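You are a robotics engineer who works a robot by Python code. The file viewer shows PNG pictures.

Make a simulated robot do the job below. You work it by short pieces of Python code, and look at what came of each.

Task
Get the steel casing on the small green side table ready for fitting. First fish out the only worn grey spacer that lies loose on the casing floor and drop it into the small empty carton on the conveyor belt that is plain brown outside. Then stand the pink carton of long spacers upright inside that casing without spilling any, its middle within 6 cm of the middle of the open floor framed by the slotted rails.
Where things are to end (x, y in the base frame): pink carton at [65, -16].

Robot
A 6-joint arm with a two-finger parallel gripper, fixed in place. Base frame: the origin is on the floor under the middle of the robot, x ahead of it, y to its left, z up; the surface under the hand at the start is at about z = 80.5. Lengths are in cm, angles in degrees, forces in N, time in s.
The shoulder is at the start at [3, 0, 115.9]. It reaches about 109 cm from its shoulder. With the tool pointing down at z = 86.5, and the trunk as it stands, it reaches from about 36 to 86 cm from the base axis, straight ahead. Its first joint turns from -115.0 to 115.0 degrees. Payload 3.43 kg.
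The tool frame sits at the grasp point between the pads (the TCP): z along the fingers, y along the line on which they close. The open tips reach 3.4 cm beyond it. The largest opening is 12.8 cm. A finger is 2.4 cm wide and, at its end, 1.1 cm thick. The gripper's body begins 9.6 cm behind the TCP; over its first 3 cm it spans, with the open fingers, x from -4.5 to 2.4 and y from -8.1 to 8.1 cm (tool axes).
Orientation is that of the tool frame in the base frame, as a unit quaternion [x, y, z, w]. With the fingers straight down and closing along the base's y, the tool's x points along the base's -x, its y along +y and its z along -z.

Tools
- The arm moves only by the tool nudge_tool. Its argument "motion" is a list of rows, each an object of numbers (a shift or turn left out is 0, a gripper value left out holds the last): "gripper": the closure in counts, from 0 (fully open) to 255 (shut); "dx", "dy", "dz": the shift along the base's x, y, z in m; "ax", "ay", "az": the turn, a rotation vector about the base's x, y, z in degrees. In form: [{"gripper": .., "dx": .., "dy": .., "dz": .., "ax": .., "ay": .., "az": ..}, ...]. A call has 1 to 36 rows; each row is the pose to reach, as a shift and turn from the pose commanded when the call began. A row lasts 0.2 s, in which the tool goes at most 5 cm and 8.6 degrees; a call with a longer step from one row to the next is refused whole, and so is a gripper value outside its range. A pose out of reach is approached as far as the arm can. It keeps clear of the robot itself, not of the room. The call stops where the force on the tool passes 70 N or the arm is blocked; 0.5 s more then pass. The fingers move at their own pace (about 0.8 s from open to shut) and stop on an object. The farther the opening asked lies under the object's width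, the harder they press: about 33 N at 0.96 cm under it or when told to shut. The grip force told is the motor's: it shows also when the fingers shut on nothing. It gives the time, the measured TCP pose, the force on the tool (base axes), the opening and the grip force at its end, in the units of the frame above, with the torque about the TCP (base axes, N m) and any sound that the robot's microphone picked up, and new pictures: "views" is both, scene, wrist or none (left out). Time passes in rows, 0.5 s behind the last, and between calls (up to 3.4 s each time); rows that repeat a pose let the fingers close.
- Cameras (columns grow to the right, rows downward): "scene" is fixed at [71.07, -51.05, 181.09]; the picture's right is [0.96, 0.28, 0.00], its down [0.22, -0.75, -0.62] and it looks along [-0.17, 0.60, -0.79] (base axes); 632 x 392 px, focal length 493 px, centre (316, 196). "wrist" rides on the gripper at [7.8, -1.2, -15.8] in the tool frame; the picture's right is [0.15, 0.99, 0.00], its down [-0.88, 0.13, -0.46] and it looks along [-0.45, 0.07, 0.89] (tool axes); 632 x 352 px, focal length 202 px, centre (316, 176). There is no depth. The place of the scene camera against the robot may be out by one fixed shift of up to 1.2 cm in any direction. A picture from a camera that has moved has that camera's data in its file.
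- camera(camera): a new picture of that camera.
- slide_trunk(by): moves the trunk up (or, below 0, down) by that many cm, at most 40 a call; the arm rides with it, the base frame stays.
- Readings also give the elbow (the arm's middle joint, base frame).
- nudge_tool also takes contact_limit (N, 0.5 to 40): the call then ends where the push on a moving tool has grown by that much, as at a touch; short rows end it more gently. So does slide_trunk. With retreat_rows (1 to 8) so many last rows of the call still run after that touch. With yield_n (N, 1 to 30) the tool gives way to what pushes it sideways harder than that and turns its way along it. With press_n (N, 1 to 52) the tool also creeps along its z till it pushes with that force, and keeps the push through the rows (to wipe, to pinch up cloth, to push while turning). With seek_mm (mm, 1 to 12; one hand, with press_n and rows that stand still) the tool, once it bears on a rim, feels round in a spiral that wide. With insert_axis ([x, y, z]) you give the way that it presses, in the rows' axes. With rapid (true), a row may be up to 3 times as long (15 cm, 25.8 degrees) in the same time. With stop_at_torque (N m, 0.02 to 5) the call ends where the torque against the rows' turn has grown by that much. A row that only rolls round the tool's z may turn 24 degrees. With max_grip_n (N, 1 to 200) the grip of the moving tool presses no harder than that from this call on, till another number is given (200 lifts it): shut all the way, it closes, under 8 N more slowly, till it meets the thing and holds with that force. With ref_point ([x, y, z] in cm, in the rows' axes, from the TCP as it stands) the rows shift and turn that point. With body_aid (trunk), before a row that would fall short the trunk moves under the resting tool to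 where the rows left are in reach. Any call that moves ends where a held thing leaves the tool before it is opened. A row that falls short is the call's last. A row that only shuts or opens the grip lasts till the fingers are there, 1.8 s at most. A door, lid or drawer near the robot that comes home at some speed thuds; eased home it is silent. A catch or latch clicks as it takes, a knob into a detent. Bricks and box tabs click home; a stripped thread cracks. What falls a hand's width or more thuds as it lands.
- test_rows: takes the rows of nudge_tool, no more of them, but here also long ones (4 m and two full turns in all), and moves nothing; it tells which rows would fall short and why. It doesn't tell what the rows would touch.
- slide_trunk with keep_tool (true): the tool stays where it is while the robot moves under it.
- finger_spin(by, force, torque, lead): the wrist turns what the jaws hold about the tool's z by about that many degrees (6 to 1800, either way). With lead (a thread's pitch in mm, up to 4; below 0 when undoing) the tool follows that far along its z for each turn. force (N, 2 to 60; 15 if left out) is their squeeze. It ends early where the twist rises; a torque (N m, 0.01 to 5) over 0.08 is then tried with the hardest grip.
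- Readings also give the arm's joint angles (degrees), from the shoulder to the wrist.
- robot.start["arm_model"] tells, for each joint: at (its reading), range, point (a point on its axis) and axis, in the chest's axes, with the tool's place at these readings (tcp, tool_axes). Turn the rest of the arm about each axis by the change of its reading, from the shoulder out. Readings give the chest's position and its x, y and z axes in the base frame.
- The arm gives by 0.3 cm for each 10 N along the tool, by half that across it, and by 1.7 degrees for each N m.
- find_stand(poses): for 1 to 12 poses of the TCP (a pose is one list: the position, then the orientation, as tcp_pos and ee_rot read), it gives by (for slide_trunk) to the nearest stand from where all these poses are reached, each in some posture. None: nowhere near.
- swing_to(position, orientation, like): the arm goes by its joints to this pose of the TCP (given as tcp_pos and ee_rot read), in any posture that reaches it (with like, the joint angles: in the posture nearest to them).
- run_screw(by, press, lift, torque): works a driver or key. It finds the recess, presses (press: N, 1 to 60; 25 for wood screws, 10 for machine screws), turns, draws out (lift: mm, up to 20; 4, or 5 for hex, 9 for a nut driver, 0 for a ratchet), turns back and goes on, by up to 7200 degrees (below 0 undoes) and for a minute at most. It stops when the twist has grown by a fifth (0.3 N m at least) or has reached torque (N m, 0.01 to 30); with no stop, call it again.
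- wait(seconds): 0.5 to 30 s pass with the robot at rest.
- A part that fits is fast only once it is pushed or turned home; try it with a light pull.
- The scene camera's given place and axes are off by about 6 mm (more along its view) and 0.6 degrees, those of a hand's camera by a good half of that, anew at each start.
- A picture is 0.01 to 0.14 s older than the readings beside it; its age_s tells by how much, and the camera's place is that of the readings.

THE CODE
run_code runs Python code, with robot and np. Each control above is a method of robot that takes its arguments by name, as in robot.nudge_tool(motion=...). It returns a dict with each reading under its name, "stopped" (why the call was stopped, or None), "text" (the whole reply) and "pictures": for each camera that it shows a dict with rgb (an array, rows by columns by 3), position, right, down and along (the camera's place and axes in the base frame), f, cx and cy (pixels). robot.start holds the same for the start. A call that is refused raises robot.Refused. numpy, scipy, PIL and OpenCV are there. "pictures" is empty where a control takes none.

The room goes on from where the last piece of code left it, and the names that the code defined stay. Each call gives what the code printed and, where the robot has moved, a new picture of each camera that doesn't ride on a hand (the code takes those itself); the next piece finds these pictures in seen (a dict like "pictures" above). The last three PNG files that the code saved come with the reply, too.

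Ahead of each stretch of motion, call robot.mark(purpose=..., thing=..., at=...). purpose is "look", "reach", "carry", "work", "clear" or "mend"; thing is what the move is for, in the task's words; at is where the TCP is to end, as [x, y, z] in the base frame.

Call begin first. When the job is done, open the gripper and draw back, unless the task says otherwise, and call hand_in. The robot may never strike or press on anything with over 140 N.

Request:
begin()

```text
The code runs in /workdir/runs/start0.
time: 0.0
tcp_pos: [50.05, 26.96, 119.59]
ee_rot: [0.0, 1.0, -0.001, 0.0]
force: [1.4, -0.2, -0.4]
torque: [0.03, 0.01, 0.05]
gripper_width: 12.82
finger_force: 0.0
joint angles: [-29.8, 13.0, 0.0, 98.0, 0.0, 69.0, 29.8]
elbow: [14.53, 6.87, 156.23]
trunk travel left (down, up): [-67.4, 11.6]
chest position: [3.04, -0.08, 115.94]
chest axes: [[1.0, -0.0002, 0.0], [0.0002, 1.0, -0.0001], [0.0, 0.0001, 1.0]]
at 0 s; pictures: scene
```

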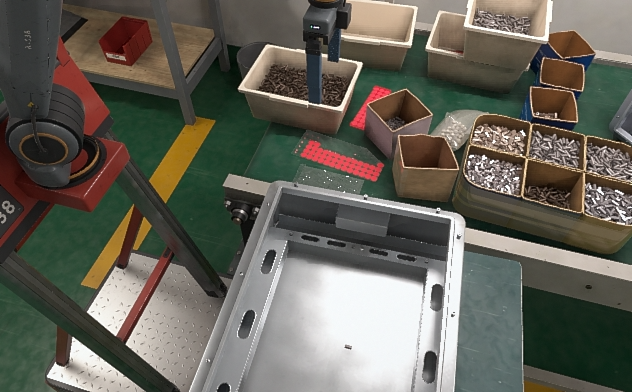

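```python
from PIL import Image
import json
print({k:(v if k not in('pictures',) else list(v.keys())) for k,v in robot.start.items()})
s=robot.camera(camera='scene'); w=robot.camera(camera='wrist')
S0=s['pictures']['scene']; W0=w['pictures']['wrist']
def info(p): return {k:v for k,v in p.items() if k!='rgb'}
print(info(S0)); print(info(W0))
def save(p,name,box=None,k=2):
    im=Image.fromarray(p['rgb'].astype(np.uint8))
    if box: im=im.crop(box)
    im.resize((im.width*k,im.height*k),Image.BICUBIC).save(name)
save(S0,'s.png',k=3); save(W0,'w.png',k=3)
```

```text
{'stopped': None, 'text': 'time: 0.0\ntcp_pos: [50.05, 26.96, 119.59]\nee_rot: [0.0, 1.0, -0.001, 0.0]\nforce: [1.4, -0.2, -0.4]\ntorque: [0.03, 0.01, 0.05]\ngripper_width: 12.82\nfinger_force: 0.0\njoint angles: [-29.8, 13.0, 0.0, 98.0, 0.0, 69.0, 29.8]\nelbow: [14.53, 6.87, 156.23]\ntrunk travel left (down, up): [-67.4, 11.6]\nchest position: [3.04, -0.08, 115.94]\nchest axes: [[1.0, -0.0002, 0.0], [0.0002, 1.0, -0.0001], [0.0, 0.0001, 1.0]]', 'time': 0.0, 'tcp_pos': [50.05, 26.96, 119.59], 'ee_rot': [0.0, 1.0, -0.001, 0.0], 'force': [1.4, -0.2, -0.4], 'torque': [0.03, 0.01, 0.05], 'gripper_width': 12.82, 'finger_force': 0.0, 'joint angles': [-29.8, 13.0, 0.0, 98.0, 0.0, 69.0, 29.8], 'elbow': [14.53, 6.87, 156.23], 'trunk travel left (down, up)': [-67.4, 11.6], 'chest position': [3.04, -0.08, 115.94], 'chest axes': [[1.0, -0.0002, 0.0], [0.0002, 1.0, -0.0001], [0.0, 0.0001, 1.0]], 'pictures': ['scene', 'wrist'], 'arm_model': {'at': [-29.84, 12.98, 0.0, 97.98, 0.0, 69.05, 29.85], 'range': [[-112.0, 112.0], [-18.0, 155.0], [0.0, 0.0], [2.0, 147.0], [-164.0, 164.0], [-115.0, 115.0], [-172.0, 172.0]], 'point': [[0.0, -0.01, -9.99], [0.0, -0.01, 0.01], [2.45, 1.4, 12.29], [11.65, 6.67, 40.01], [23.82, 13.65, 39.04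], [46.95, 26.92, 28.83], [46.95, 26.92, 21.83]], 'axis': [[0.0, 0.0001, -1.0], [-0.4975, 0.8674, 0.0001], [0.0, 0.0, 0.0], [-0.4975, 0.8674, 0.0001], [0.8101, 0.4646, -0.3576], [-0.4976, 0.8674, 0.0], [0.0, 0.0, -1.0]], 'slides': [False, False, False, False, False, False, False], 'tcp': [46.95, 26.92, 3.73], 'tool_axes': [[-1.0, 0.0001, 0.0], [0.0001, 1.0, 0.0], [0.0, 0.0, -1.0]]}}
{'position': array([ 71.07, -51.05, 181.09]), 'right': array([0.9612, 0.276 , 0.    ]), 'down': array([ 0.2166, -0.7545, -0.6195]), 'along': array([-0.171 ,  0.5954, -0.785 ]), 'f': 493.3, 'cx': 316.0, 'cy': 196.0, 'age_s': 0.078}
{'position': array([ 42.46,  25.85, 135.34]), 'right': array([-1.474e-01,  9.891e-01, -6.000e-04]), 'down': array([0.8802, 0.1314, 0.4561]), 'along': array([ 0.4512,  0.0667, -0.8899]), 'f': 202.5, 'cx': 316.0, 'cy': 176.0, 'age_s': 0.081}
at 0 s; pictures: s.png, w.png
```

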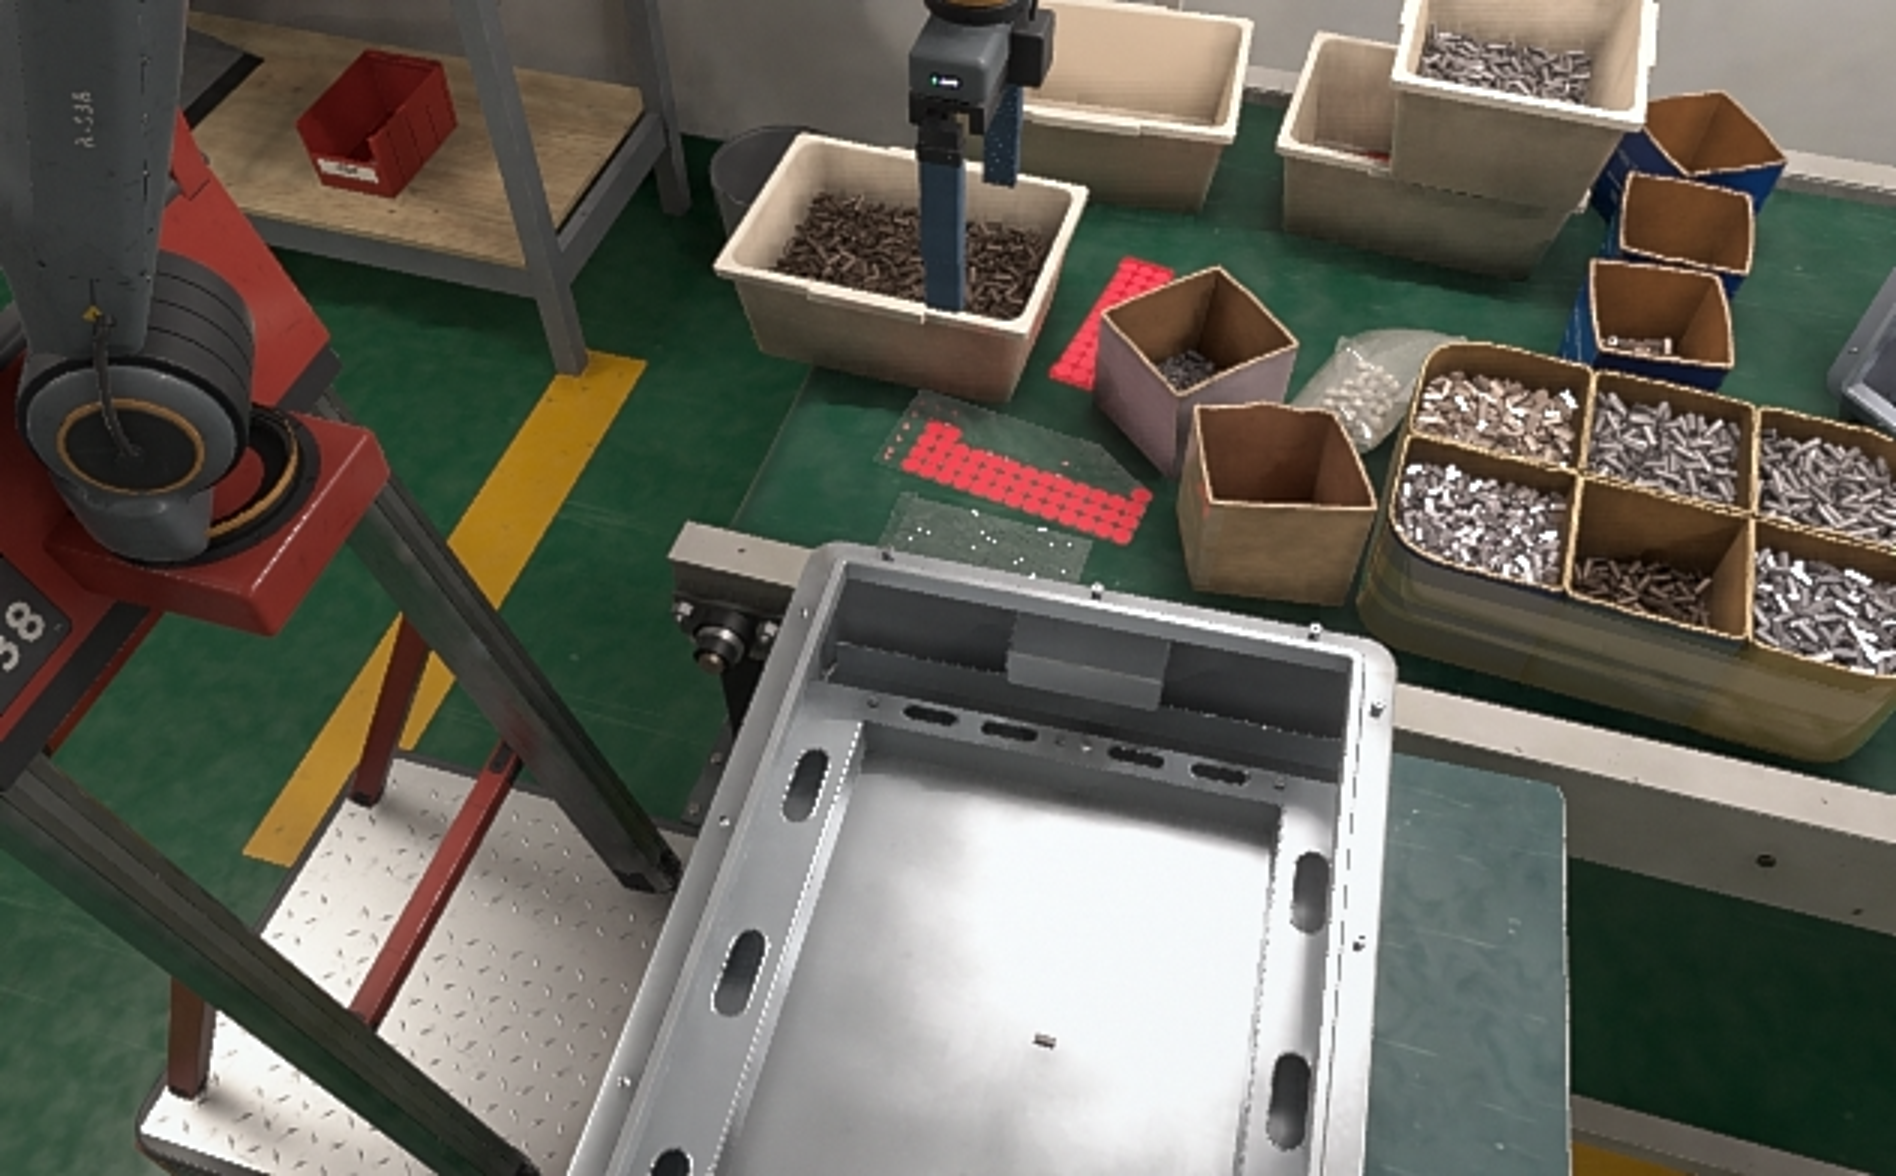

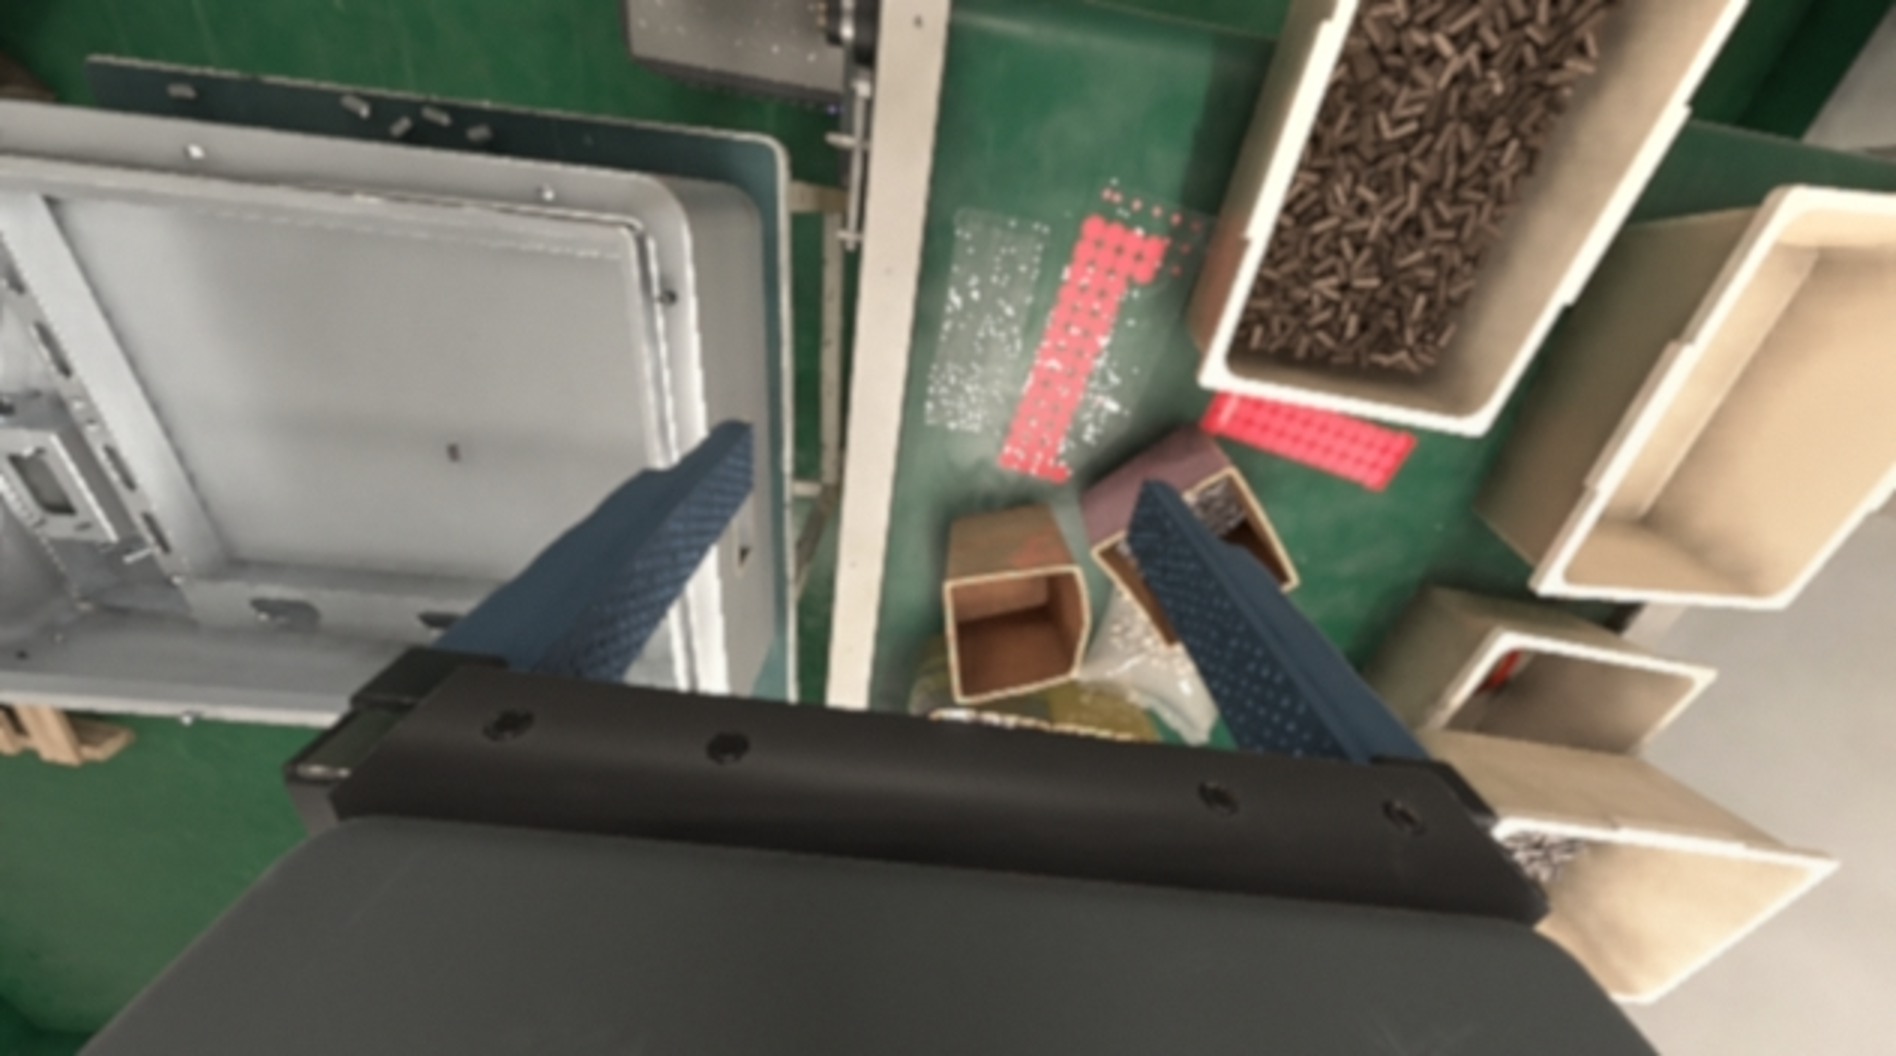

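```python
def ray(p,u,v):
    d=p['along']+p['right']*(u-p['cx'])/p['f']+p['down']*(v-p['cy'])/p['f']
    return np.array(p['position'],float),d/np.linalg.norm(d)
def onz(p,u,v,z):
    o,d=ray(p,u,v); return o+d*(z-o[2])/d[2]
def tri(*obs):
    A=np.zeros((3,3));b=np.zeros(3);rs=[]
    for p,u,v in obs:
        o,d=ray(p,u,v);M=np.eye(3)-np.outer(d,d);A+=M;b+=M@o;rs.append((o,M))
    x=np.linalg.solve(A,b)
    return x.round(2),[round(float(np.linalg.norm(M@(x-o))),2) for o,M in rs]
def proj(p,X):
    d=np.array(X,float)-p['position'];z=d@p['along']
    return np.array([p['cx']+p['f']*(d@p['right'])/z,p['cy']+p['f']*(d@p['down'])/z])
print('spacer',tri((S0,1045/3,1041/3),(W0,453/3,452/3)))
save(S0,'a.png',(350,75,480,210),8)
save(W0,'b.png',(295,125,445,250),8)
save(S0,'c.png',(328,327,368,367),20)
```

```text
spacer (array([ 66.82, -13.71,  85.72]), [0.19, 0.19])
at 0 s; pictures: a.png, b.png, c.png
```

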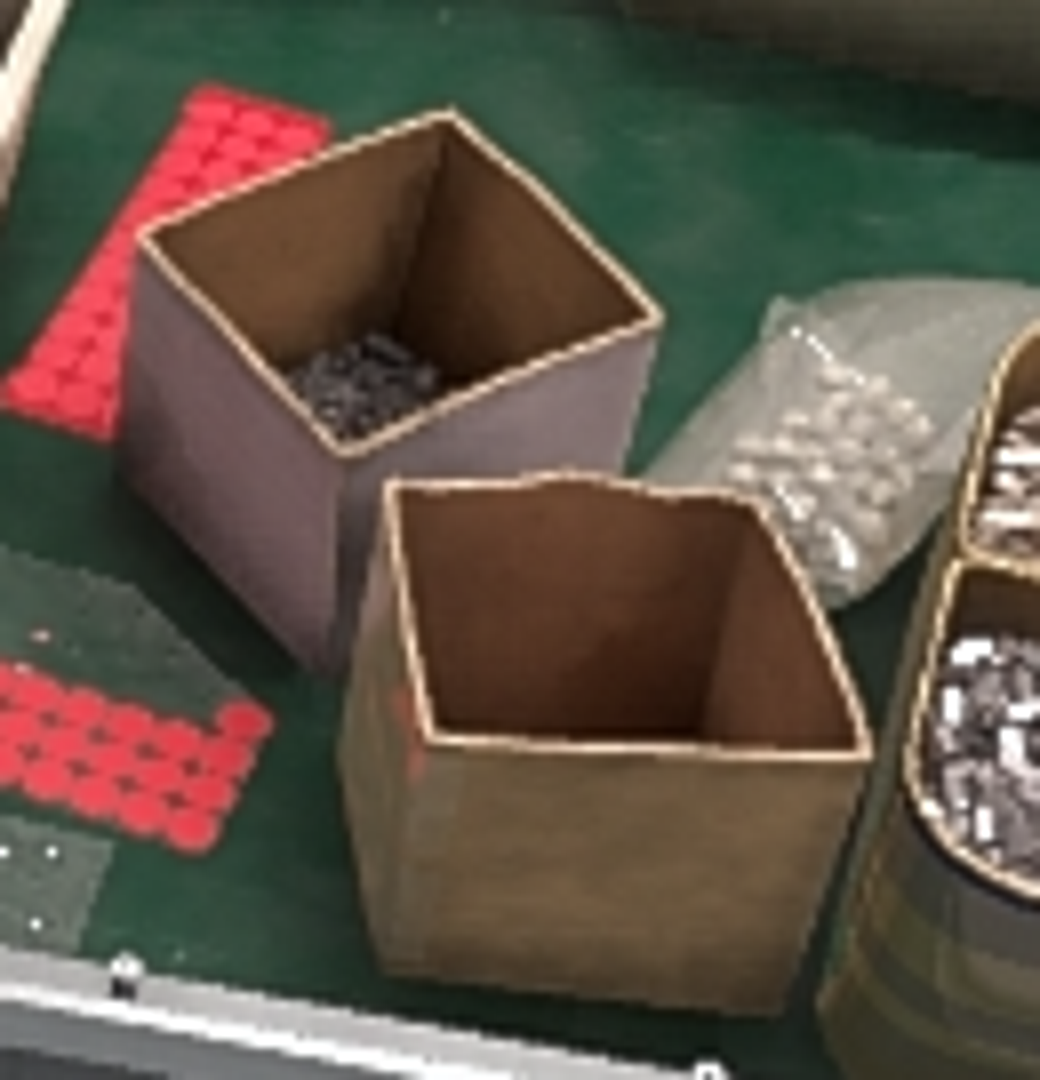

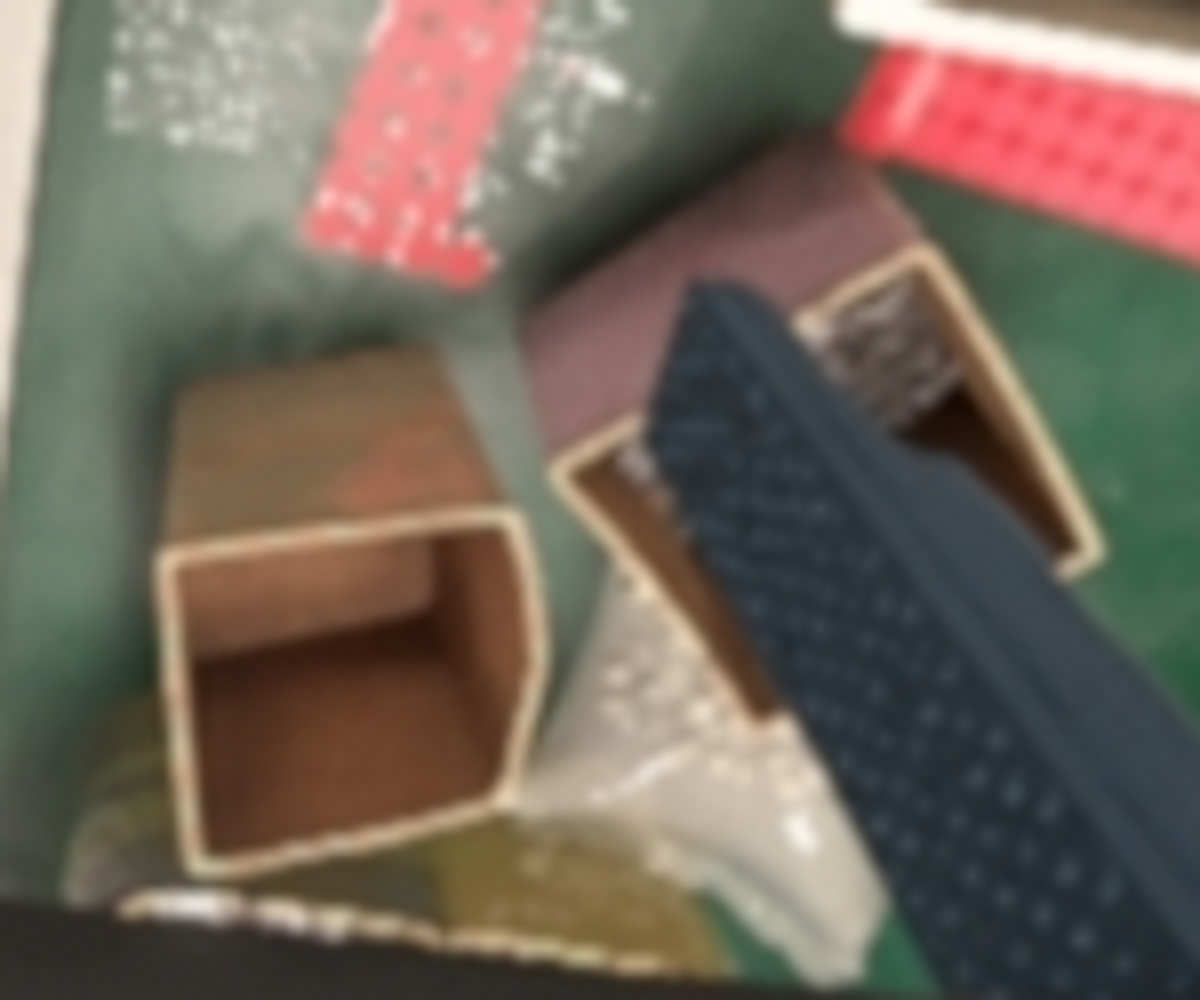

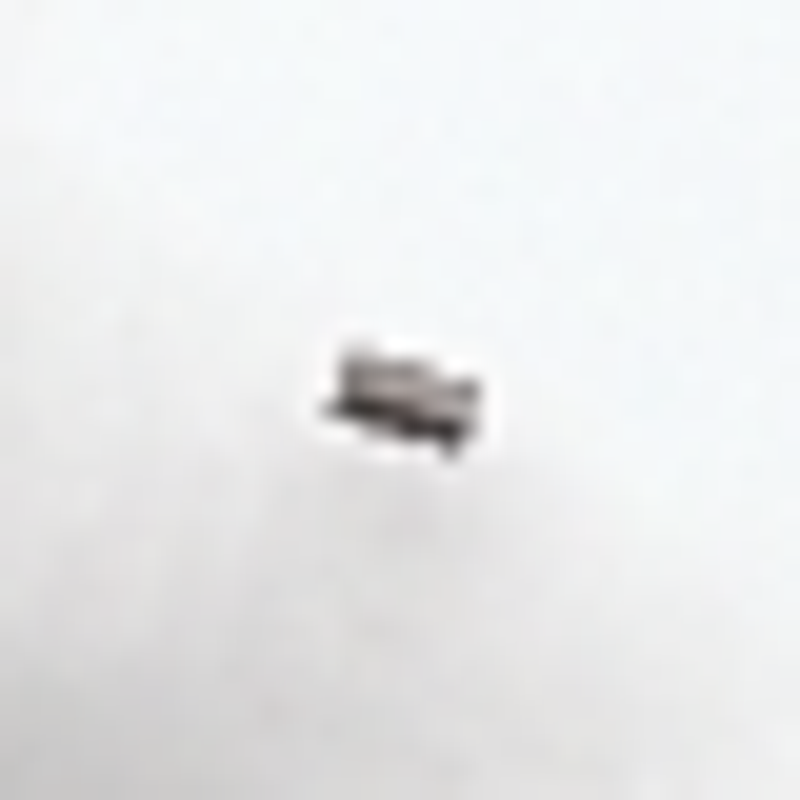

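```python
A=lambda x,y:(S0,350+x/8,75+y/8)
B=lambda x,y:(W0,295+x/8,125+y/8)
print('brown top')
for a,b in [((432,742),(165,558)),((392,487),(516,514)),((752,498),(508,797)),((866,754),(203,868))]:
    print(tri(A(*a),B(*b)))
print('brown bottom',tri(A(385,975),B(180,385)),tri(A(340,750),B(435,342)))
print('pink top')
for a,b in [((343,452),(558,472)),((143,240),(922,250)),((450,110),(1098,552))]:
    print(tri(A(*a),B(*b)))
print('pink bottom',tri(A(325,680),B(520,320)),tri(A(115,445),B(828,125)))
print(onz(*A(660,318),94))
print('spacer ends',onz(S0,328+338/20,327+382/20,85.7),onz(S0,328+472/20,327+418/20,85.7))
# casing
for a,b in [((886,552),(668,296)),((806,612),(547,192)),((724,822),(195,151)),((1359,943),(188,718))]:
    print(tri((S0,a[0]/3,a[1]/3),(W0,b[0]/3,b[1]/3)))
save(W0,'b.png',(0,10,280,260),5)
```

```text
brown top
(array([69.51, 29.86, 92.68]), [0.23, 0.23])
(array([66.47, 40.37, 92.45]), [0.23, 0.23])
(array([77.46, 42.89, 92.47]), [0.3, 0.3])
(array([82.05, 33.07, 92.5 ]), [0.24, 0.24])
brown bottom (array([69.47, 30.43, 80.66]), [0.33, 0.33]) (array([66.3 , 39.56, 80.68]), [0.34, 0.34])
pink top
(array([64.7 , 41.18, 92.73]), [0.25, 0.25])
(array([56.36, 49.77, 92.26]), [0.27, 0.27])
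(array([65.17, 58.8 , 92.5 ]), [0.34, 0.34])
pink bottom (array([65.12, 42.6 , 80.54]), [0.46, 0.46]) (array([55.91, 50.84, 81.63]), [0.35, 0.35])
[73.66190793 49.03264566 94.        ]
spacer ends [ 66.29005428 -13.61985416  85.7       ] [ 67.65464627 -13.60924285  85.7       ]
(array([ 48.45,  11.65, 100.89]), [0.07, 0.07])
(array([ 44.49,   5.59, 100.15]), [0.14, 0.14])
(array([ 45.15, -11.29, 100.23]), [0.07, 0.07])
(array([ 79.5 , -15.05, 108.57]), [3.46, 3.46])
at 0 s; pictures: b.png
```

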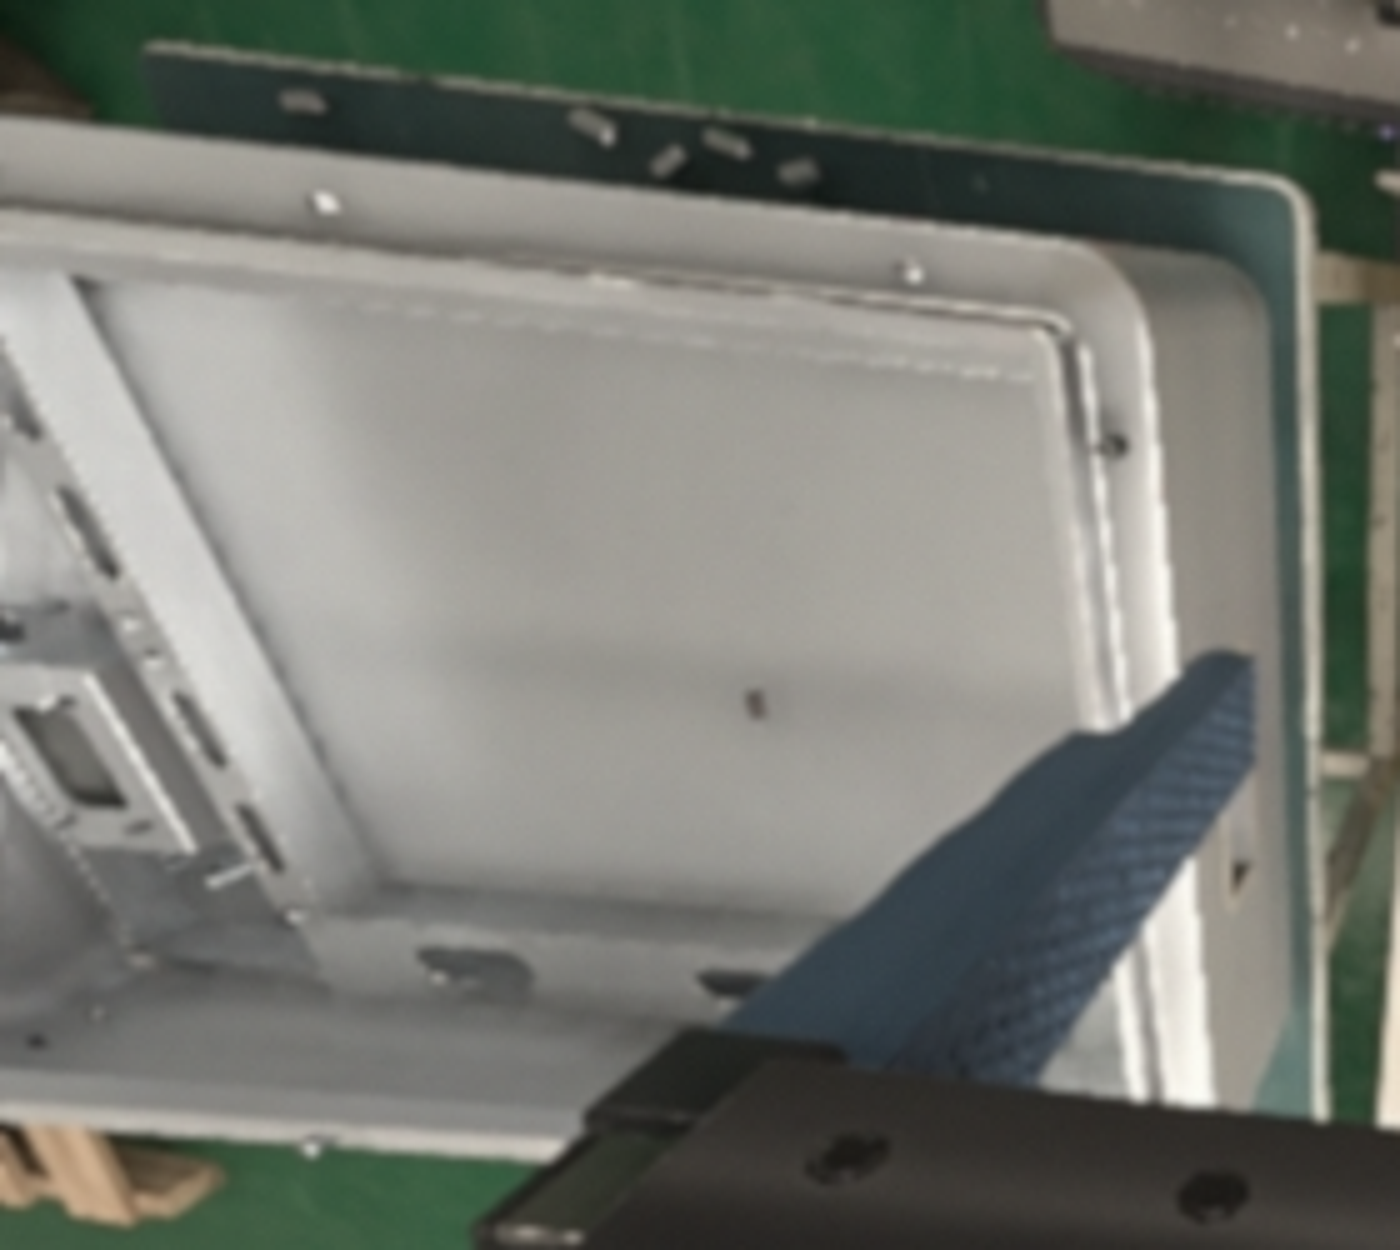

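```python
from scipy.spatial.transform import Rotation as Rot
from math import comb
cur=dict(robot.start)
def cnt(w): return float(np.clip(255*(1-w/12.8),0,255))
def bez(P,n=400):
    P=np.array(P,float);k=len(P)-1;t=np.linspace(0,1,n)[:,None]
    return sum(comb(k,i)*t**i*(1-t)**(k-i)*P[i] for i in range(k+1))
def rows_path(pts,n,rv=(0,0,0),g=None,gspan=(0,1),rspan=(0,1)):
    pts=np.array(pts);L=np.r_[0,np.cumsum(np.linalg.norm(np.diff(pts,axis=0),axis=1))]
    out=[]
    for i in range(1,n+1):
        t=i/n;s=t*t*(3-2*t)
        p=np.array([np.interp(s*L[-1],L,pts[:,j]) for j in range(3)])-pts[0]
        q=np.clip((t-rspan[0])/(rspan[1]-rspan[0]),0,1);q=q*q*(3-2*q)
        r=dict(dx=p[0]/100,dy=p[1]/100,dz=p[2]/100,ax=rv[0]*q,ay=rv[1]*q,az=rv[2]*q)
        if g is not None:
            h=np.clip((t-gspan[0])/(gspan[1]-gspan[0]),0,1);r['gripper']=round(g[0]+(g[1]-g[0])*h)
        out.append({k:float(v) for k,v in r.items()})
    return out
def go(rows,**kw):
    global cur
    cur=robot.nudge_tool(motion=rows,**kw);print(cur['text']);return cur
P=lambda:np.array(cur['tcp_pos'])
tgt=[66.8,-13.7,95.5]
rows=rows_path(bez([P(),[62,-3,119.5],[66.8,-13.7,118],tgt]),19,g=(0,cnt(3.6)),gspan=(0.1,0.8))
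print(robot.test_rows(motion=rows)['text'])
robot.mark(purpose='reach',thing='worn grey spacer',at=tgt)
r=go(rows,views='both')
W1=r['pictures']['wrist'];S1=r['pictures']['scene'];print(info(W1))
save(W1,'w.png',k=3)
```

```text
every row is in reach
time: 4.3
tcp_pos: [66.64, -13.75, 95.37]
ee_rot: [0.0, 1.0, -0.001, 0.001]
force: [-0.7, -0.1, -0.4]
torque: [0.0, -0.01, -0.02]
gripper_width: 3.7
finger_force: 0.1
joint angles: [12.3, 41.0, 0.0, 90.0, 0.0, 48.9, -12.3]
elbow: [33.04, -6.72, 144.95]
joints allow a turn about the tool's z of: [180.0, -160.0]
trunk travel left (down, up): [-67.4, 11.6]
chest position: [3.04, -0.09, 115.94]
chest axes: [[1.0, 0.0, 0.0], [0.0, 1.0, 0.0], [0.0, 0.0, 1.0]]
{'position': array([ 58.94, -15.03, 111.09]), 'right': array([-1.455e-01,  9.893e-01, -7.000e-04]), 'down': array([0.8802, 0.1297, 0.4567]), 'along': array([ 0.4519,  0.0658, -0.8896]), 'f': 202.5, 'cx': 316.0, 'cy': 176.0, 'age_s': 0.092}
at 4 s; pictures: scene, w.png
```

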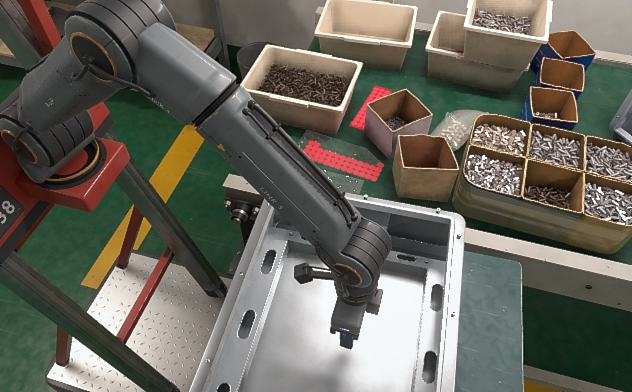

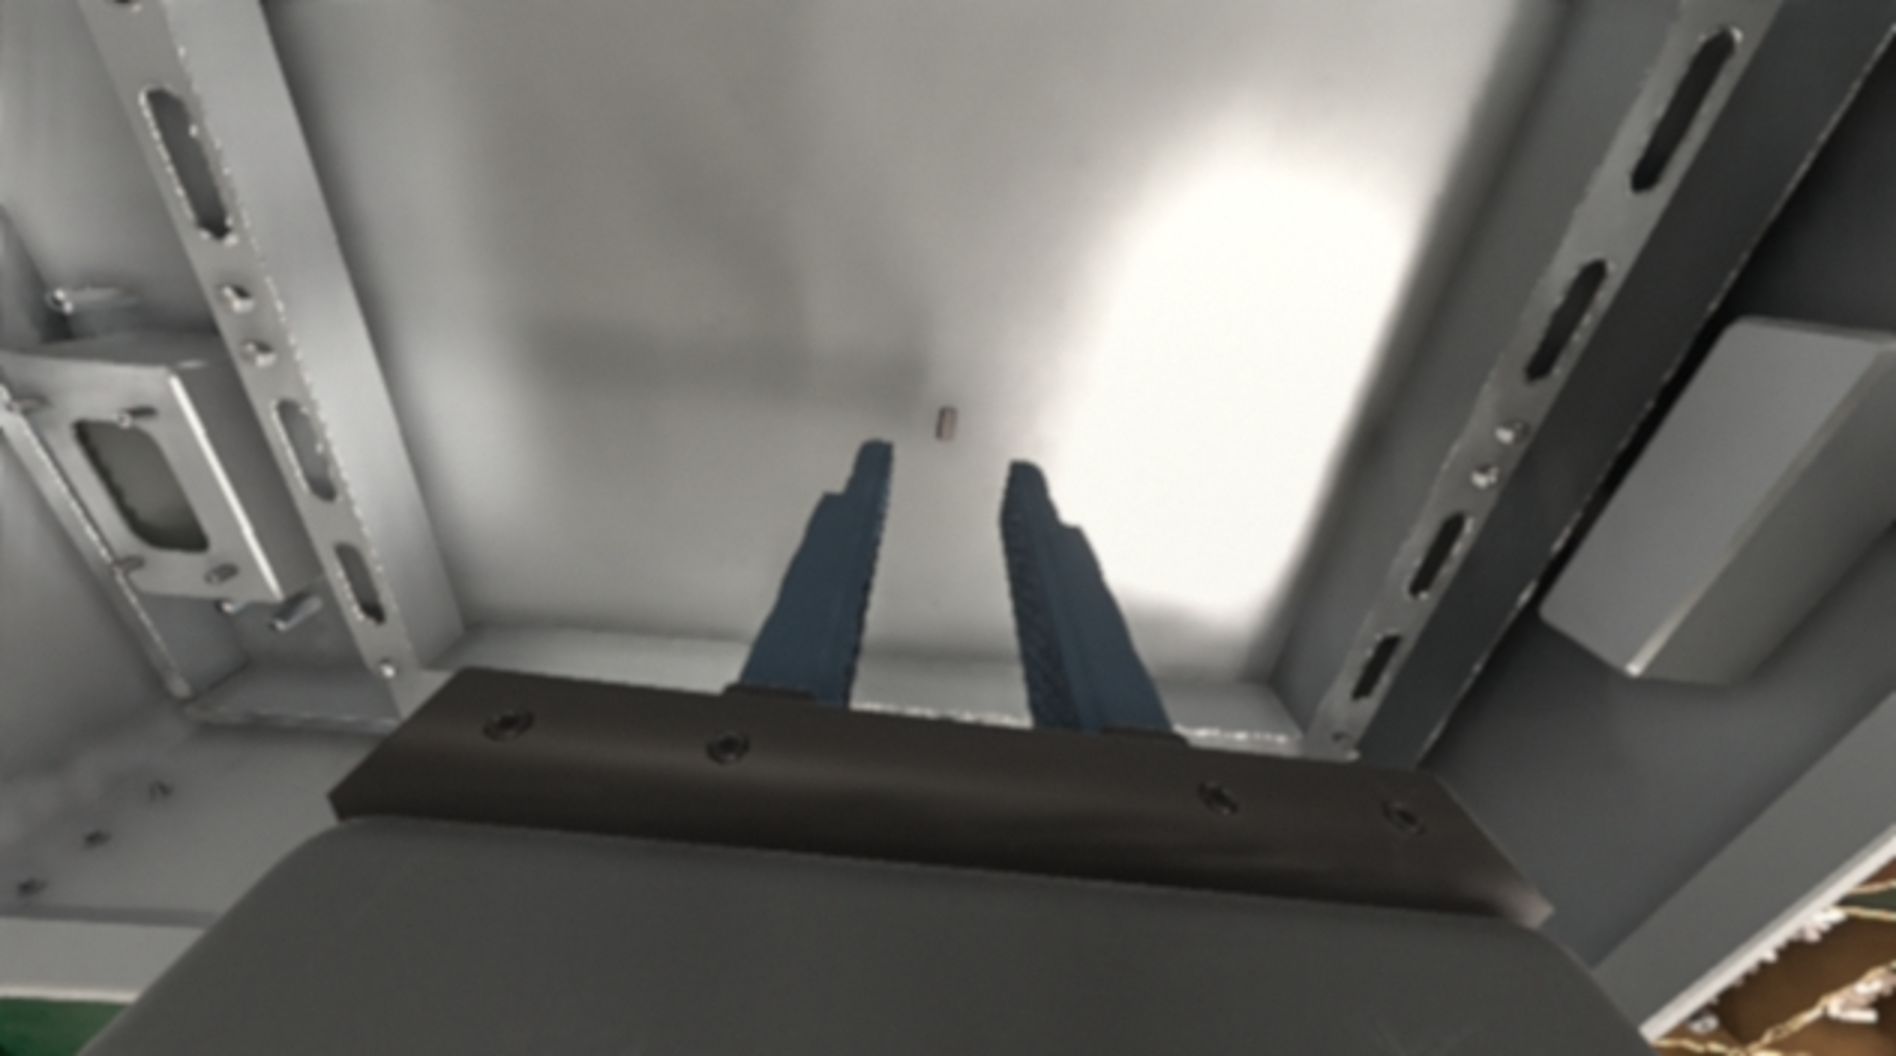

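```python
def blob(p,u,v,r=8):
    g=p['rgb'].astype(float).mean(2);u=int(u);v=int(v)
    q=g[v-r:v+r+1,u-r:u+r+1];m=np.clip(np.median(q)-q-12,0,25)
    yy,xx=np.mgrid[v-r:v+r+1,u-r:u+r+1]
    return (p,(m*xx).sum()/m.sum()+.5,(m*yy).sum()/m.sum()+.5)
o0=blob(S0,348,347);o1=blob(W0,151,150,6);o2=blob(W1,315,141,9)
print(o0[1:],o1[1:],o2[1:])
print(tri(o0,o1,o2),tri(o1,o2),tri(o0,o2))
for z in(85,85.5,86):print(onz(*o2,z))
for dy in(-1.85,1.85):
  for dx in(-1.2,0,1.2): print(dx,dy,(proj(W1,P()+[dx,dy,-3.4])-[275,120])*14)
save(W1,'b.png',(275,120,365,190),14)
print(onz(W1,465/3,628/3,85.3),onz(W1,1270/3,680/3,85.3))
print(onz(S0,865/3,755/3,85.3),onz(S0,1270/3,835/3,85.3))
```

```text
(np.float64(347.7074272331884), np.float64(348.9051522248243)) (np.float64(151.2058011049724), np.float64(150.83080110497238)) (np.float64(314.7779481460831), np.float64(140.42528575411208))
(array([ 66.88, -13.98,  85.4 ]), [0.1, 0.04, 0.07]) (array([ 66.87, -14.04,  85.32]), [0.01, 0.01]) (array([ 66.89, -13.99,  85.44]), [0.09, 0.09])
[ 66.96064697 -14.0334442   85.        ]
[ 66.80693584 -14.05254263  85.5       ]
[ 66.65322471 -14.07164105  86.        ]
-1.2 -1.85 [360.93466285 344.74037812]
0 -1.85 [342.38081179 502.80592414]
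1.2 -1.85 [324.78548174 652.70555636]
-1.2 1.85 [878.4465352  417.55682776]
0 1.85 [846.55019851 571.85477114]
1.2 1.85 [816.2827861  718.27282322]
[ 81.51693468 -37.19290886  85.3       ] [78.72248083  5.67048123 85.3       ]
[48.60830051  4.38855279 85.3       ] [79.08034657  6.04514682 85.3       ]
at 4 s; pictures: b.png
```

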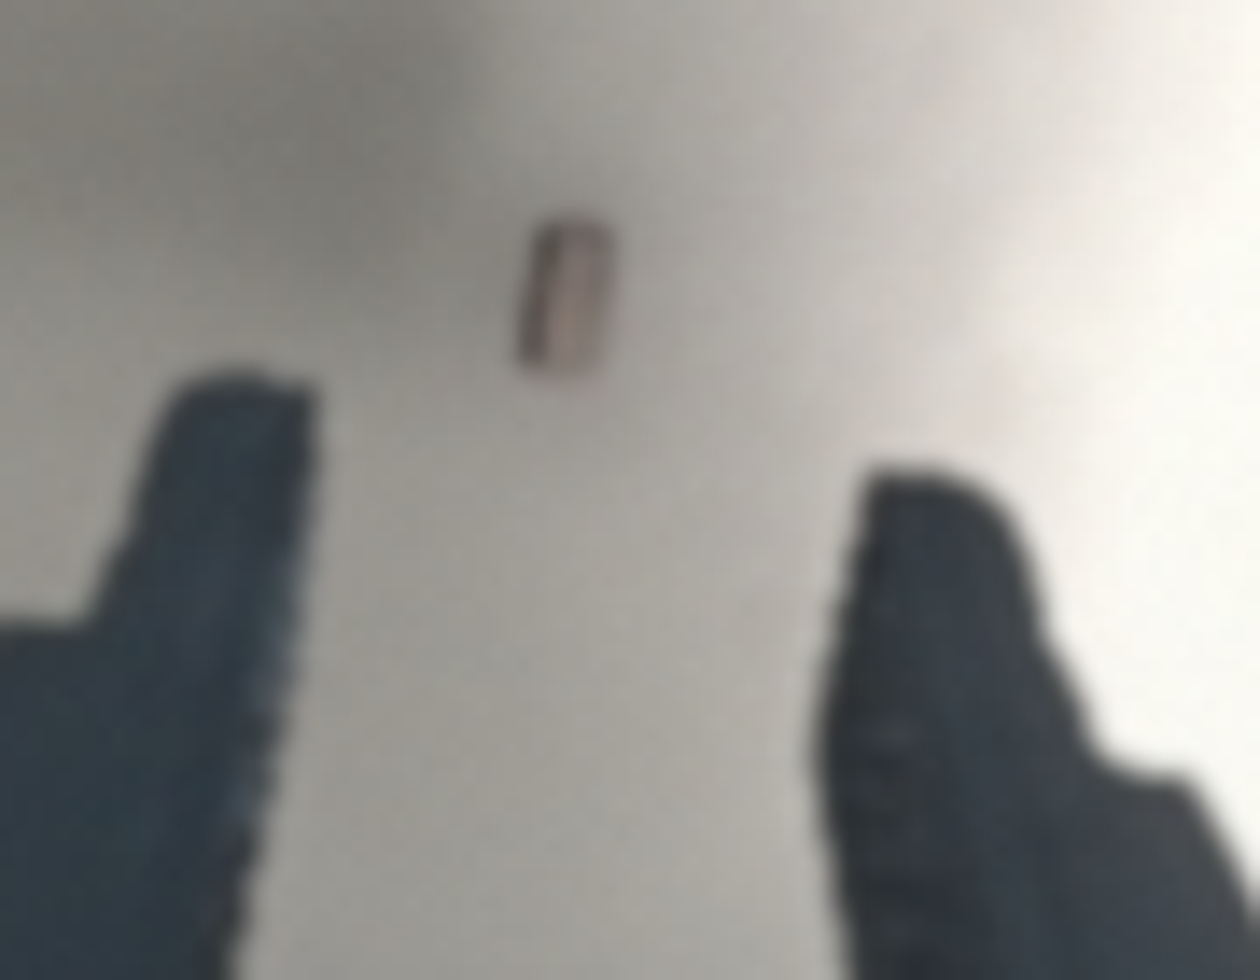

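```python
robot.mark(purpose='reach',thing='worn grey spacer',at=[66.7,-13.9,88.4])
r=go(rows_path(bez([P(),[66.7,-13.9,89.7]]),6,g=(cnt(3.6),cnt(2.6))))
r=go([dict(dz=-0.0015*i) for i in range(1,15)],contact_limit=4,views='wrist')
W2=r['pictures']['wrist'];save(W2,'b.png',(275,120,365,190),14)
```

```text
time: 5.9
tcp_pos: [66.92, -13.91, 89.75]
ee_rot: [0.0, 1.0, -0.001, 0.0]
force: [0.8, 0.1, -0.4]
torque: [-0.01, -0.02, 0.02]
gripper_width: 2.62
finger_force: 0.0
joint angles: [12.3, 46.0, 0.0, 89.7, -0.1, 44.3, -12.2]
elbow: [35.22, -7.14, 141.99]
joints allow a turn about the tool's z of: [180.0, -160.0]
trunk travel left (down, up): [-67.4, 11.6]
chest position: [3.05, -0.1, 115.94]
chest axes: [[1.0, 0.0, -0.0001], [0.0, 1.0, 0.0001], [0.0001, -0.0001, 1.0]]
time: 9.1
tcp_pos: [66.92, -14.05, 88.22]
ee_rot: [0.0, 1.0, -0.001, 0.0]
force: [-1.2, -0.1, 0.3]
torque: [0.01, 0.0, 0.05]
gripper_width: 2.63
finger_force: 0.1
joint angles: [12.3, 47.4, 0.0, 89.6, 0.0, 43.0, -12.3]
elbow: [36.18, -7.22, 141.45]
joints allow a turn about the tool's z of: [180.0, -160.0]
trunk travel left (down, up): [-67.4, 11.6]
chest position: [3.04, -0.09, 115.93]
chest axes: [[1.0, 0.0, 0.0], [0.0, 1.0, 0.0], [0.0, 0.0, 1.0]]
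stopped in row 13: the force on the tool changed by as much as was asked; the commanded pose now lies on the row's line, as far along as the tool got
at 9 s; pictures: scene, b.png
```

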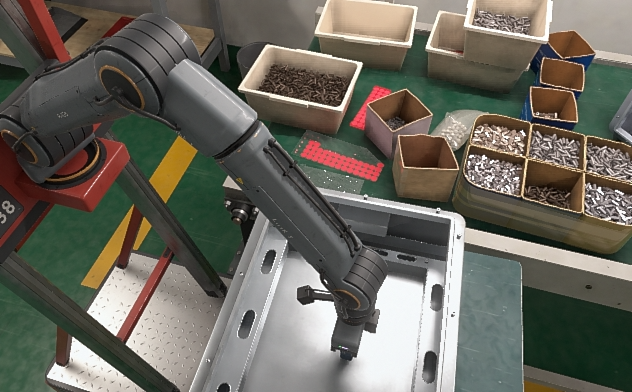

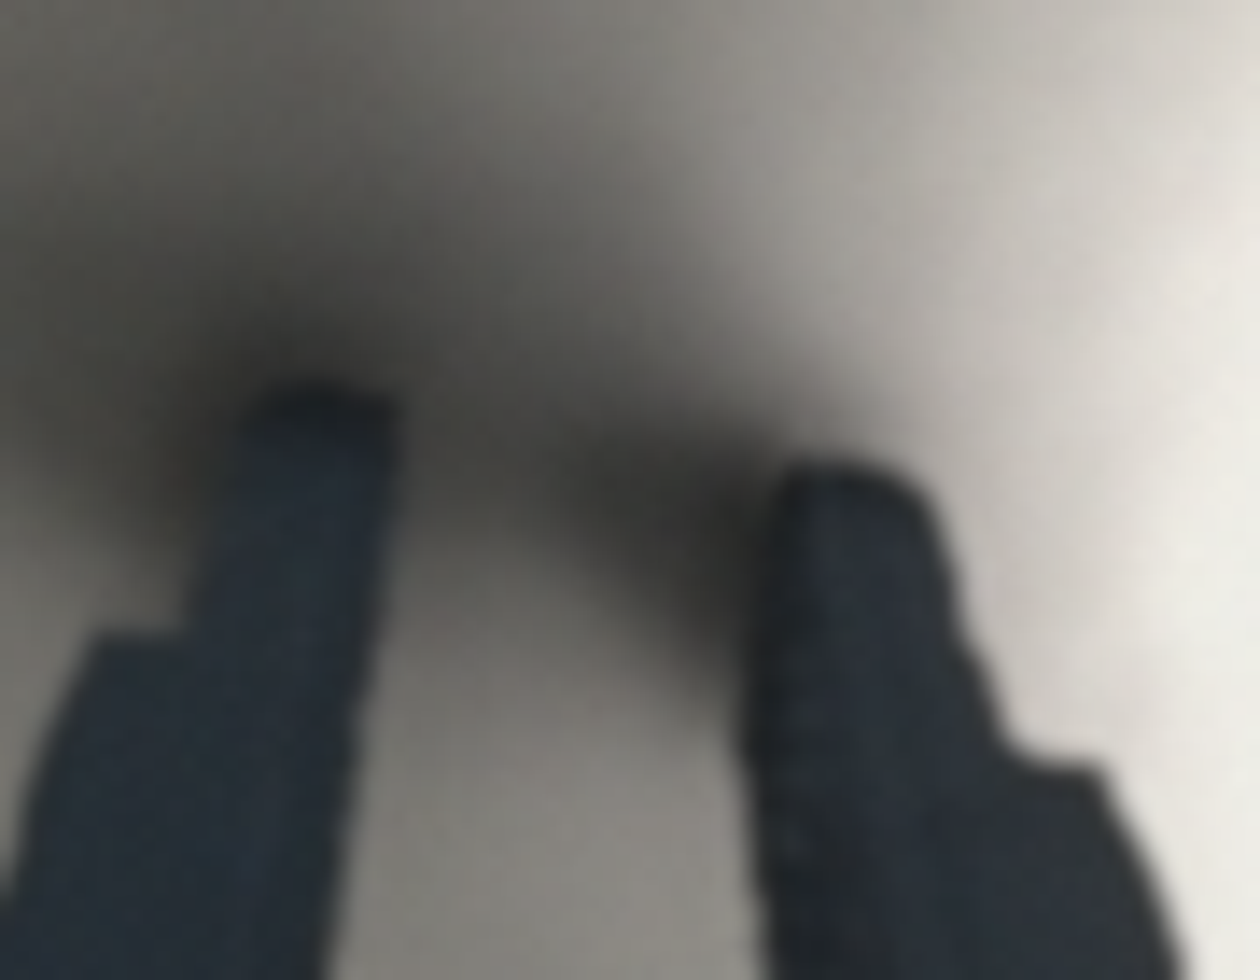

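```python
save(W2,'w.png',k=3)
W2b=robot.camera(camera='wrist')['pictures']['wrist'];save(W2b,'w2.png',k=3)
save(seen['scene'],'s.png',(190,200,480,392),6)
```

```text
at 9 s; pictures: w.png, w2.png, s.png
```

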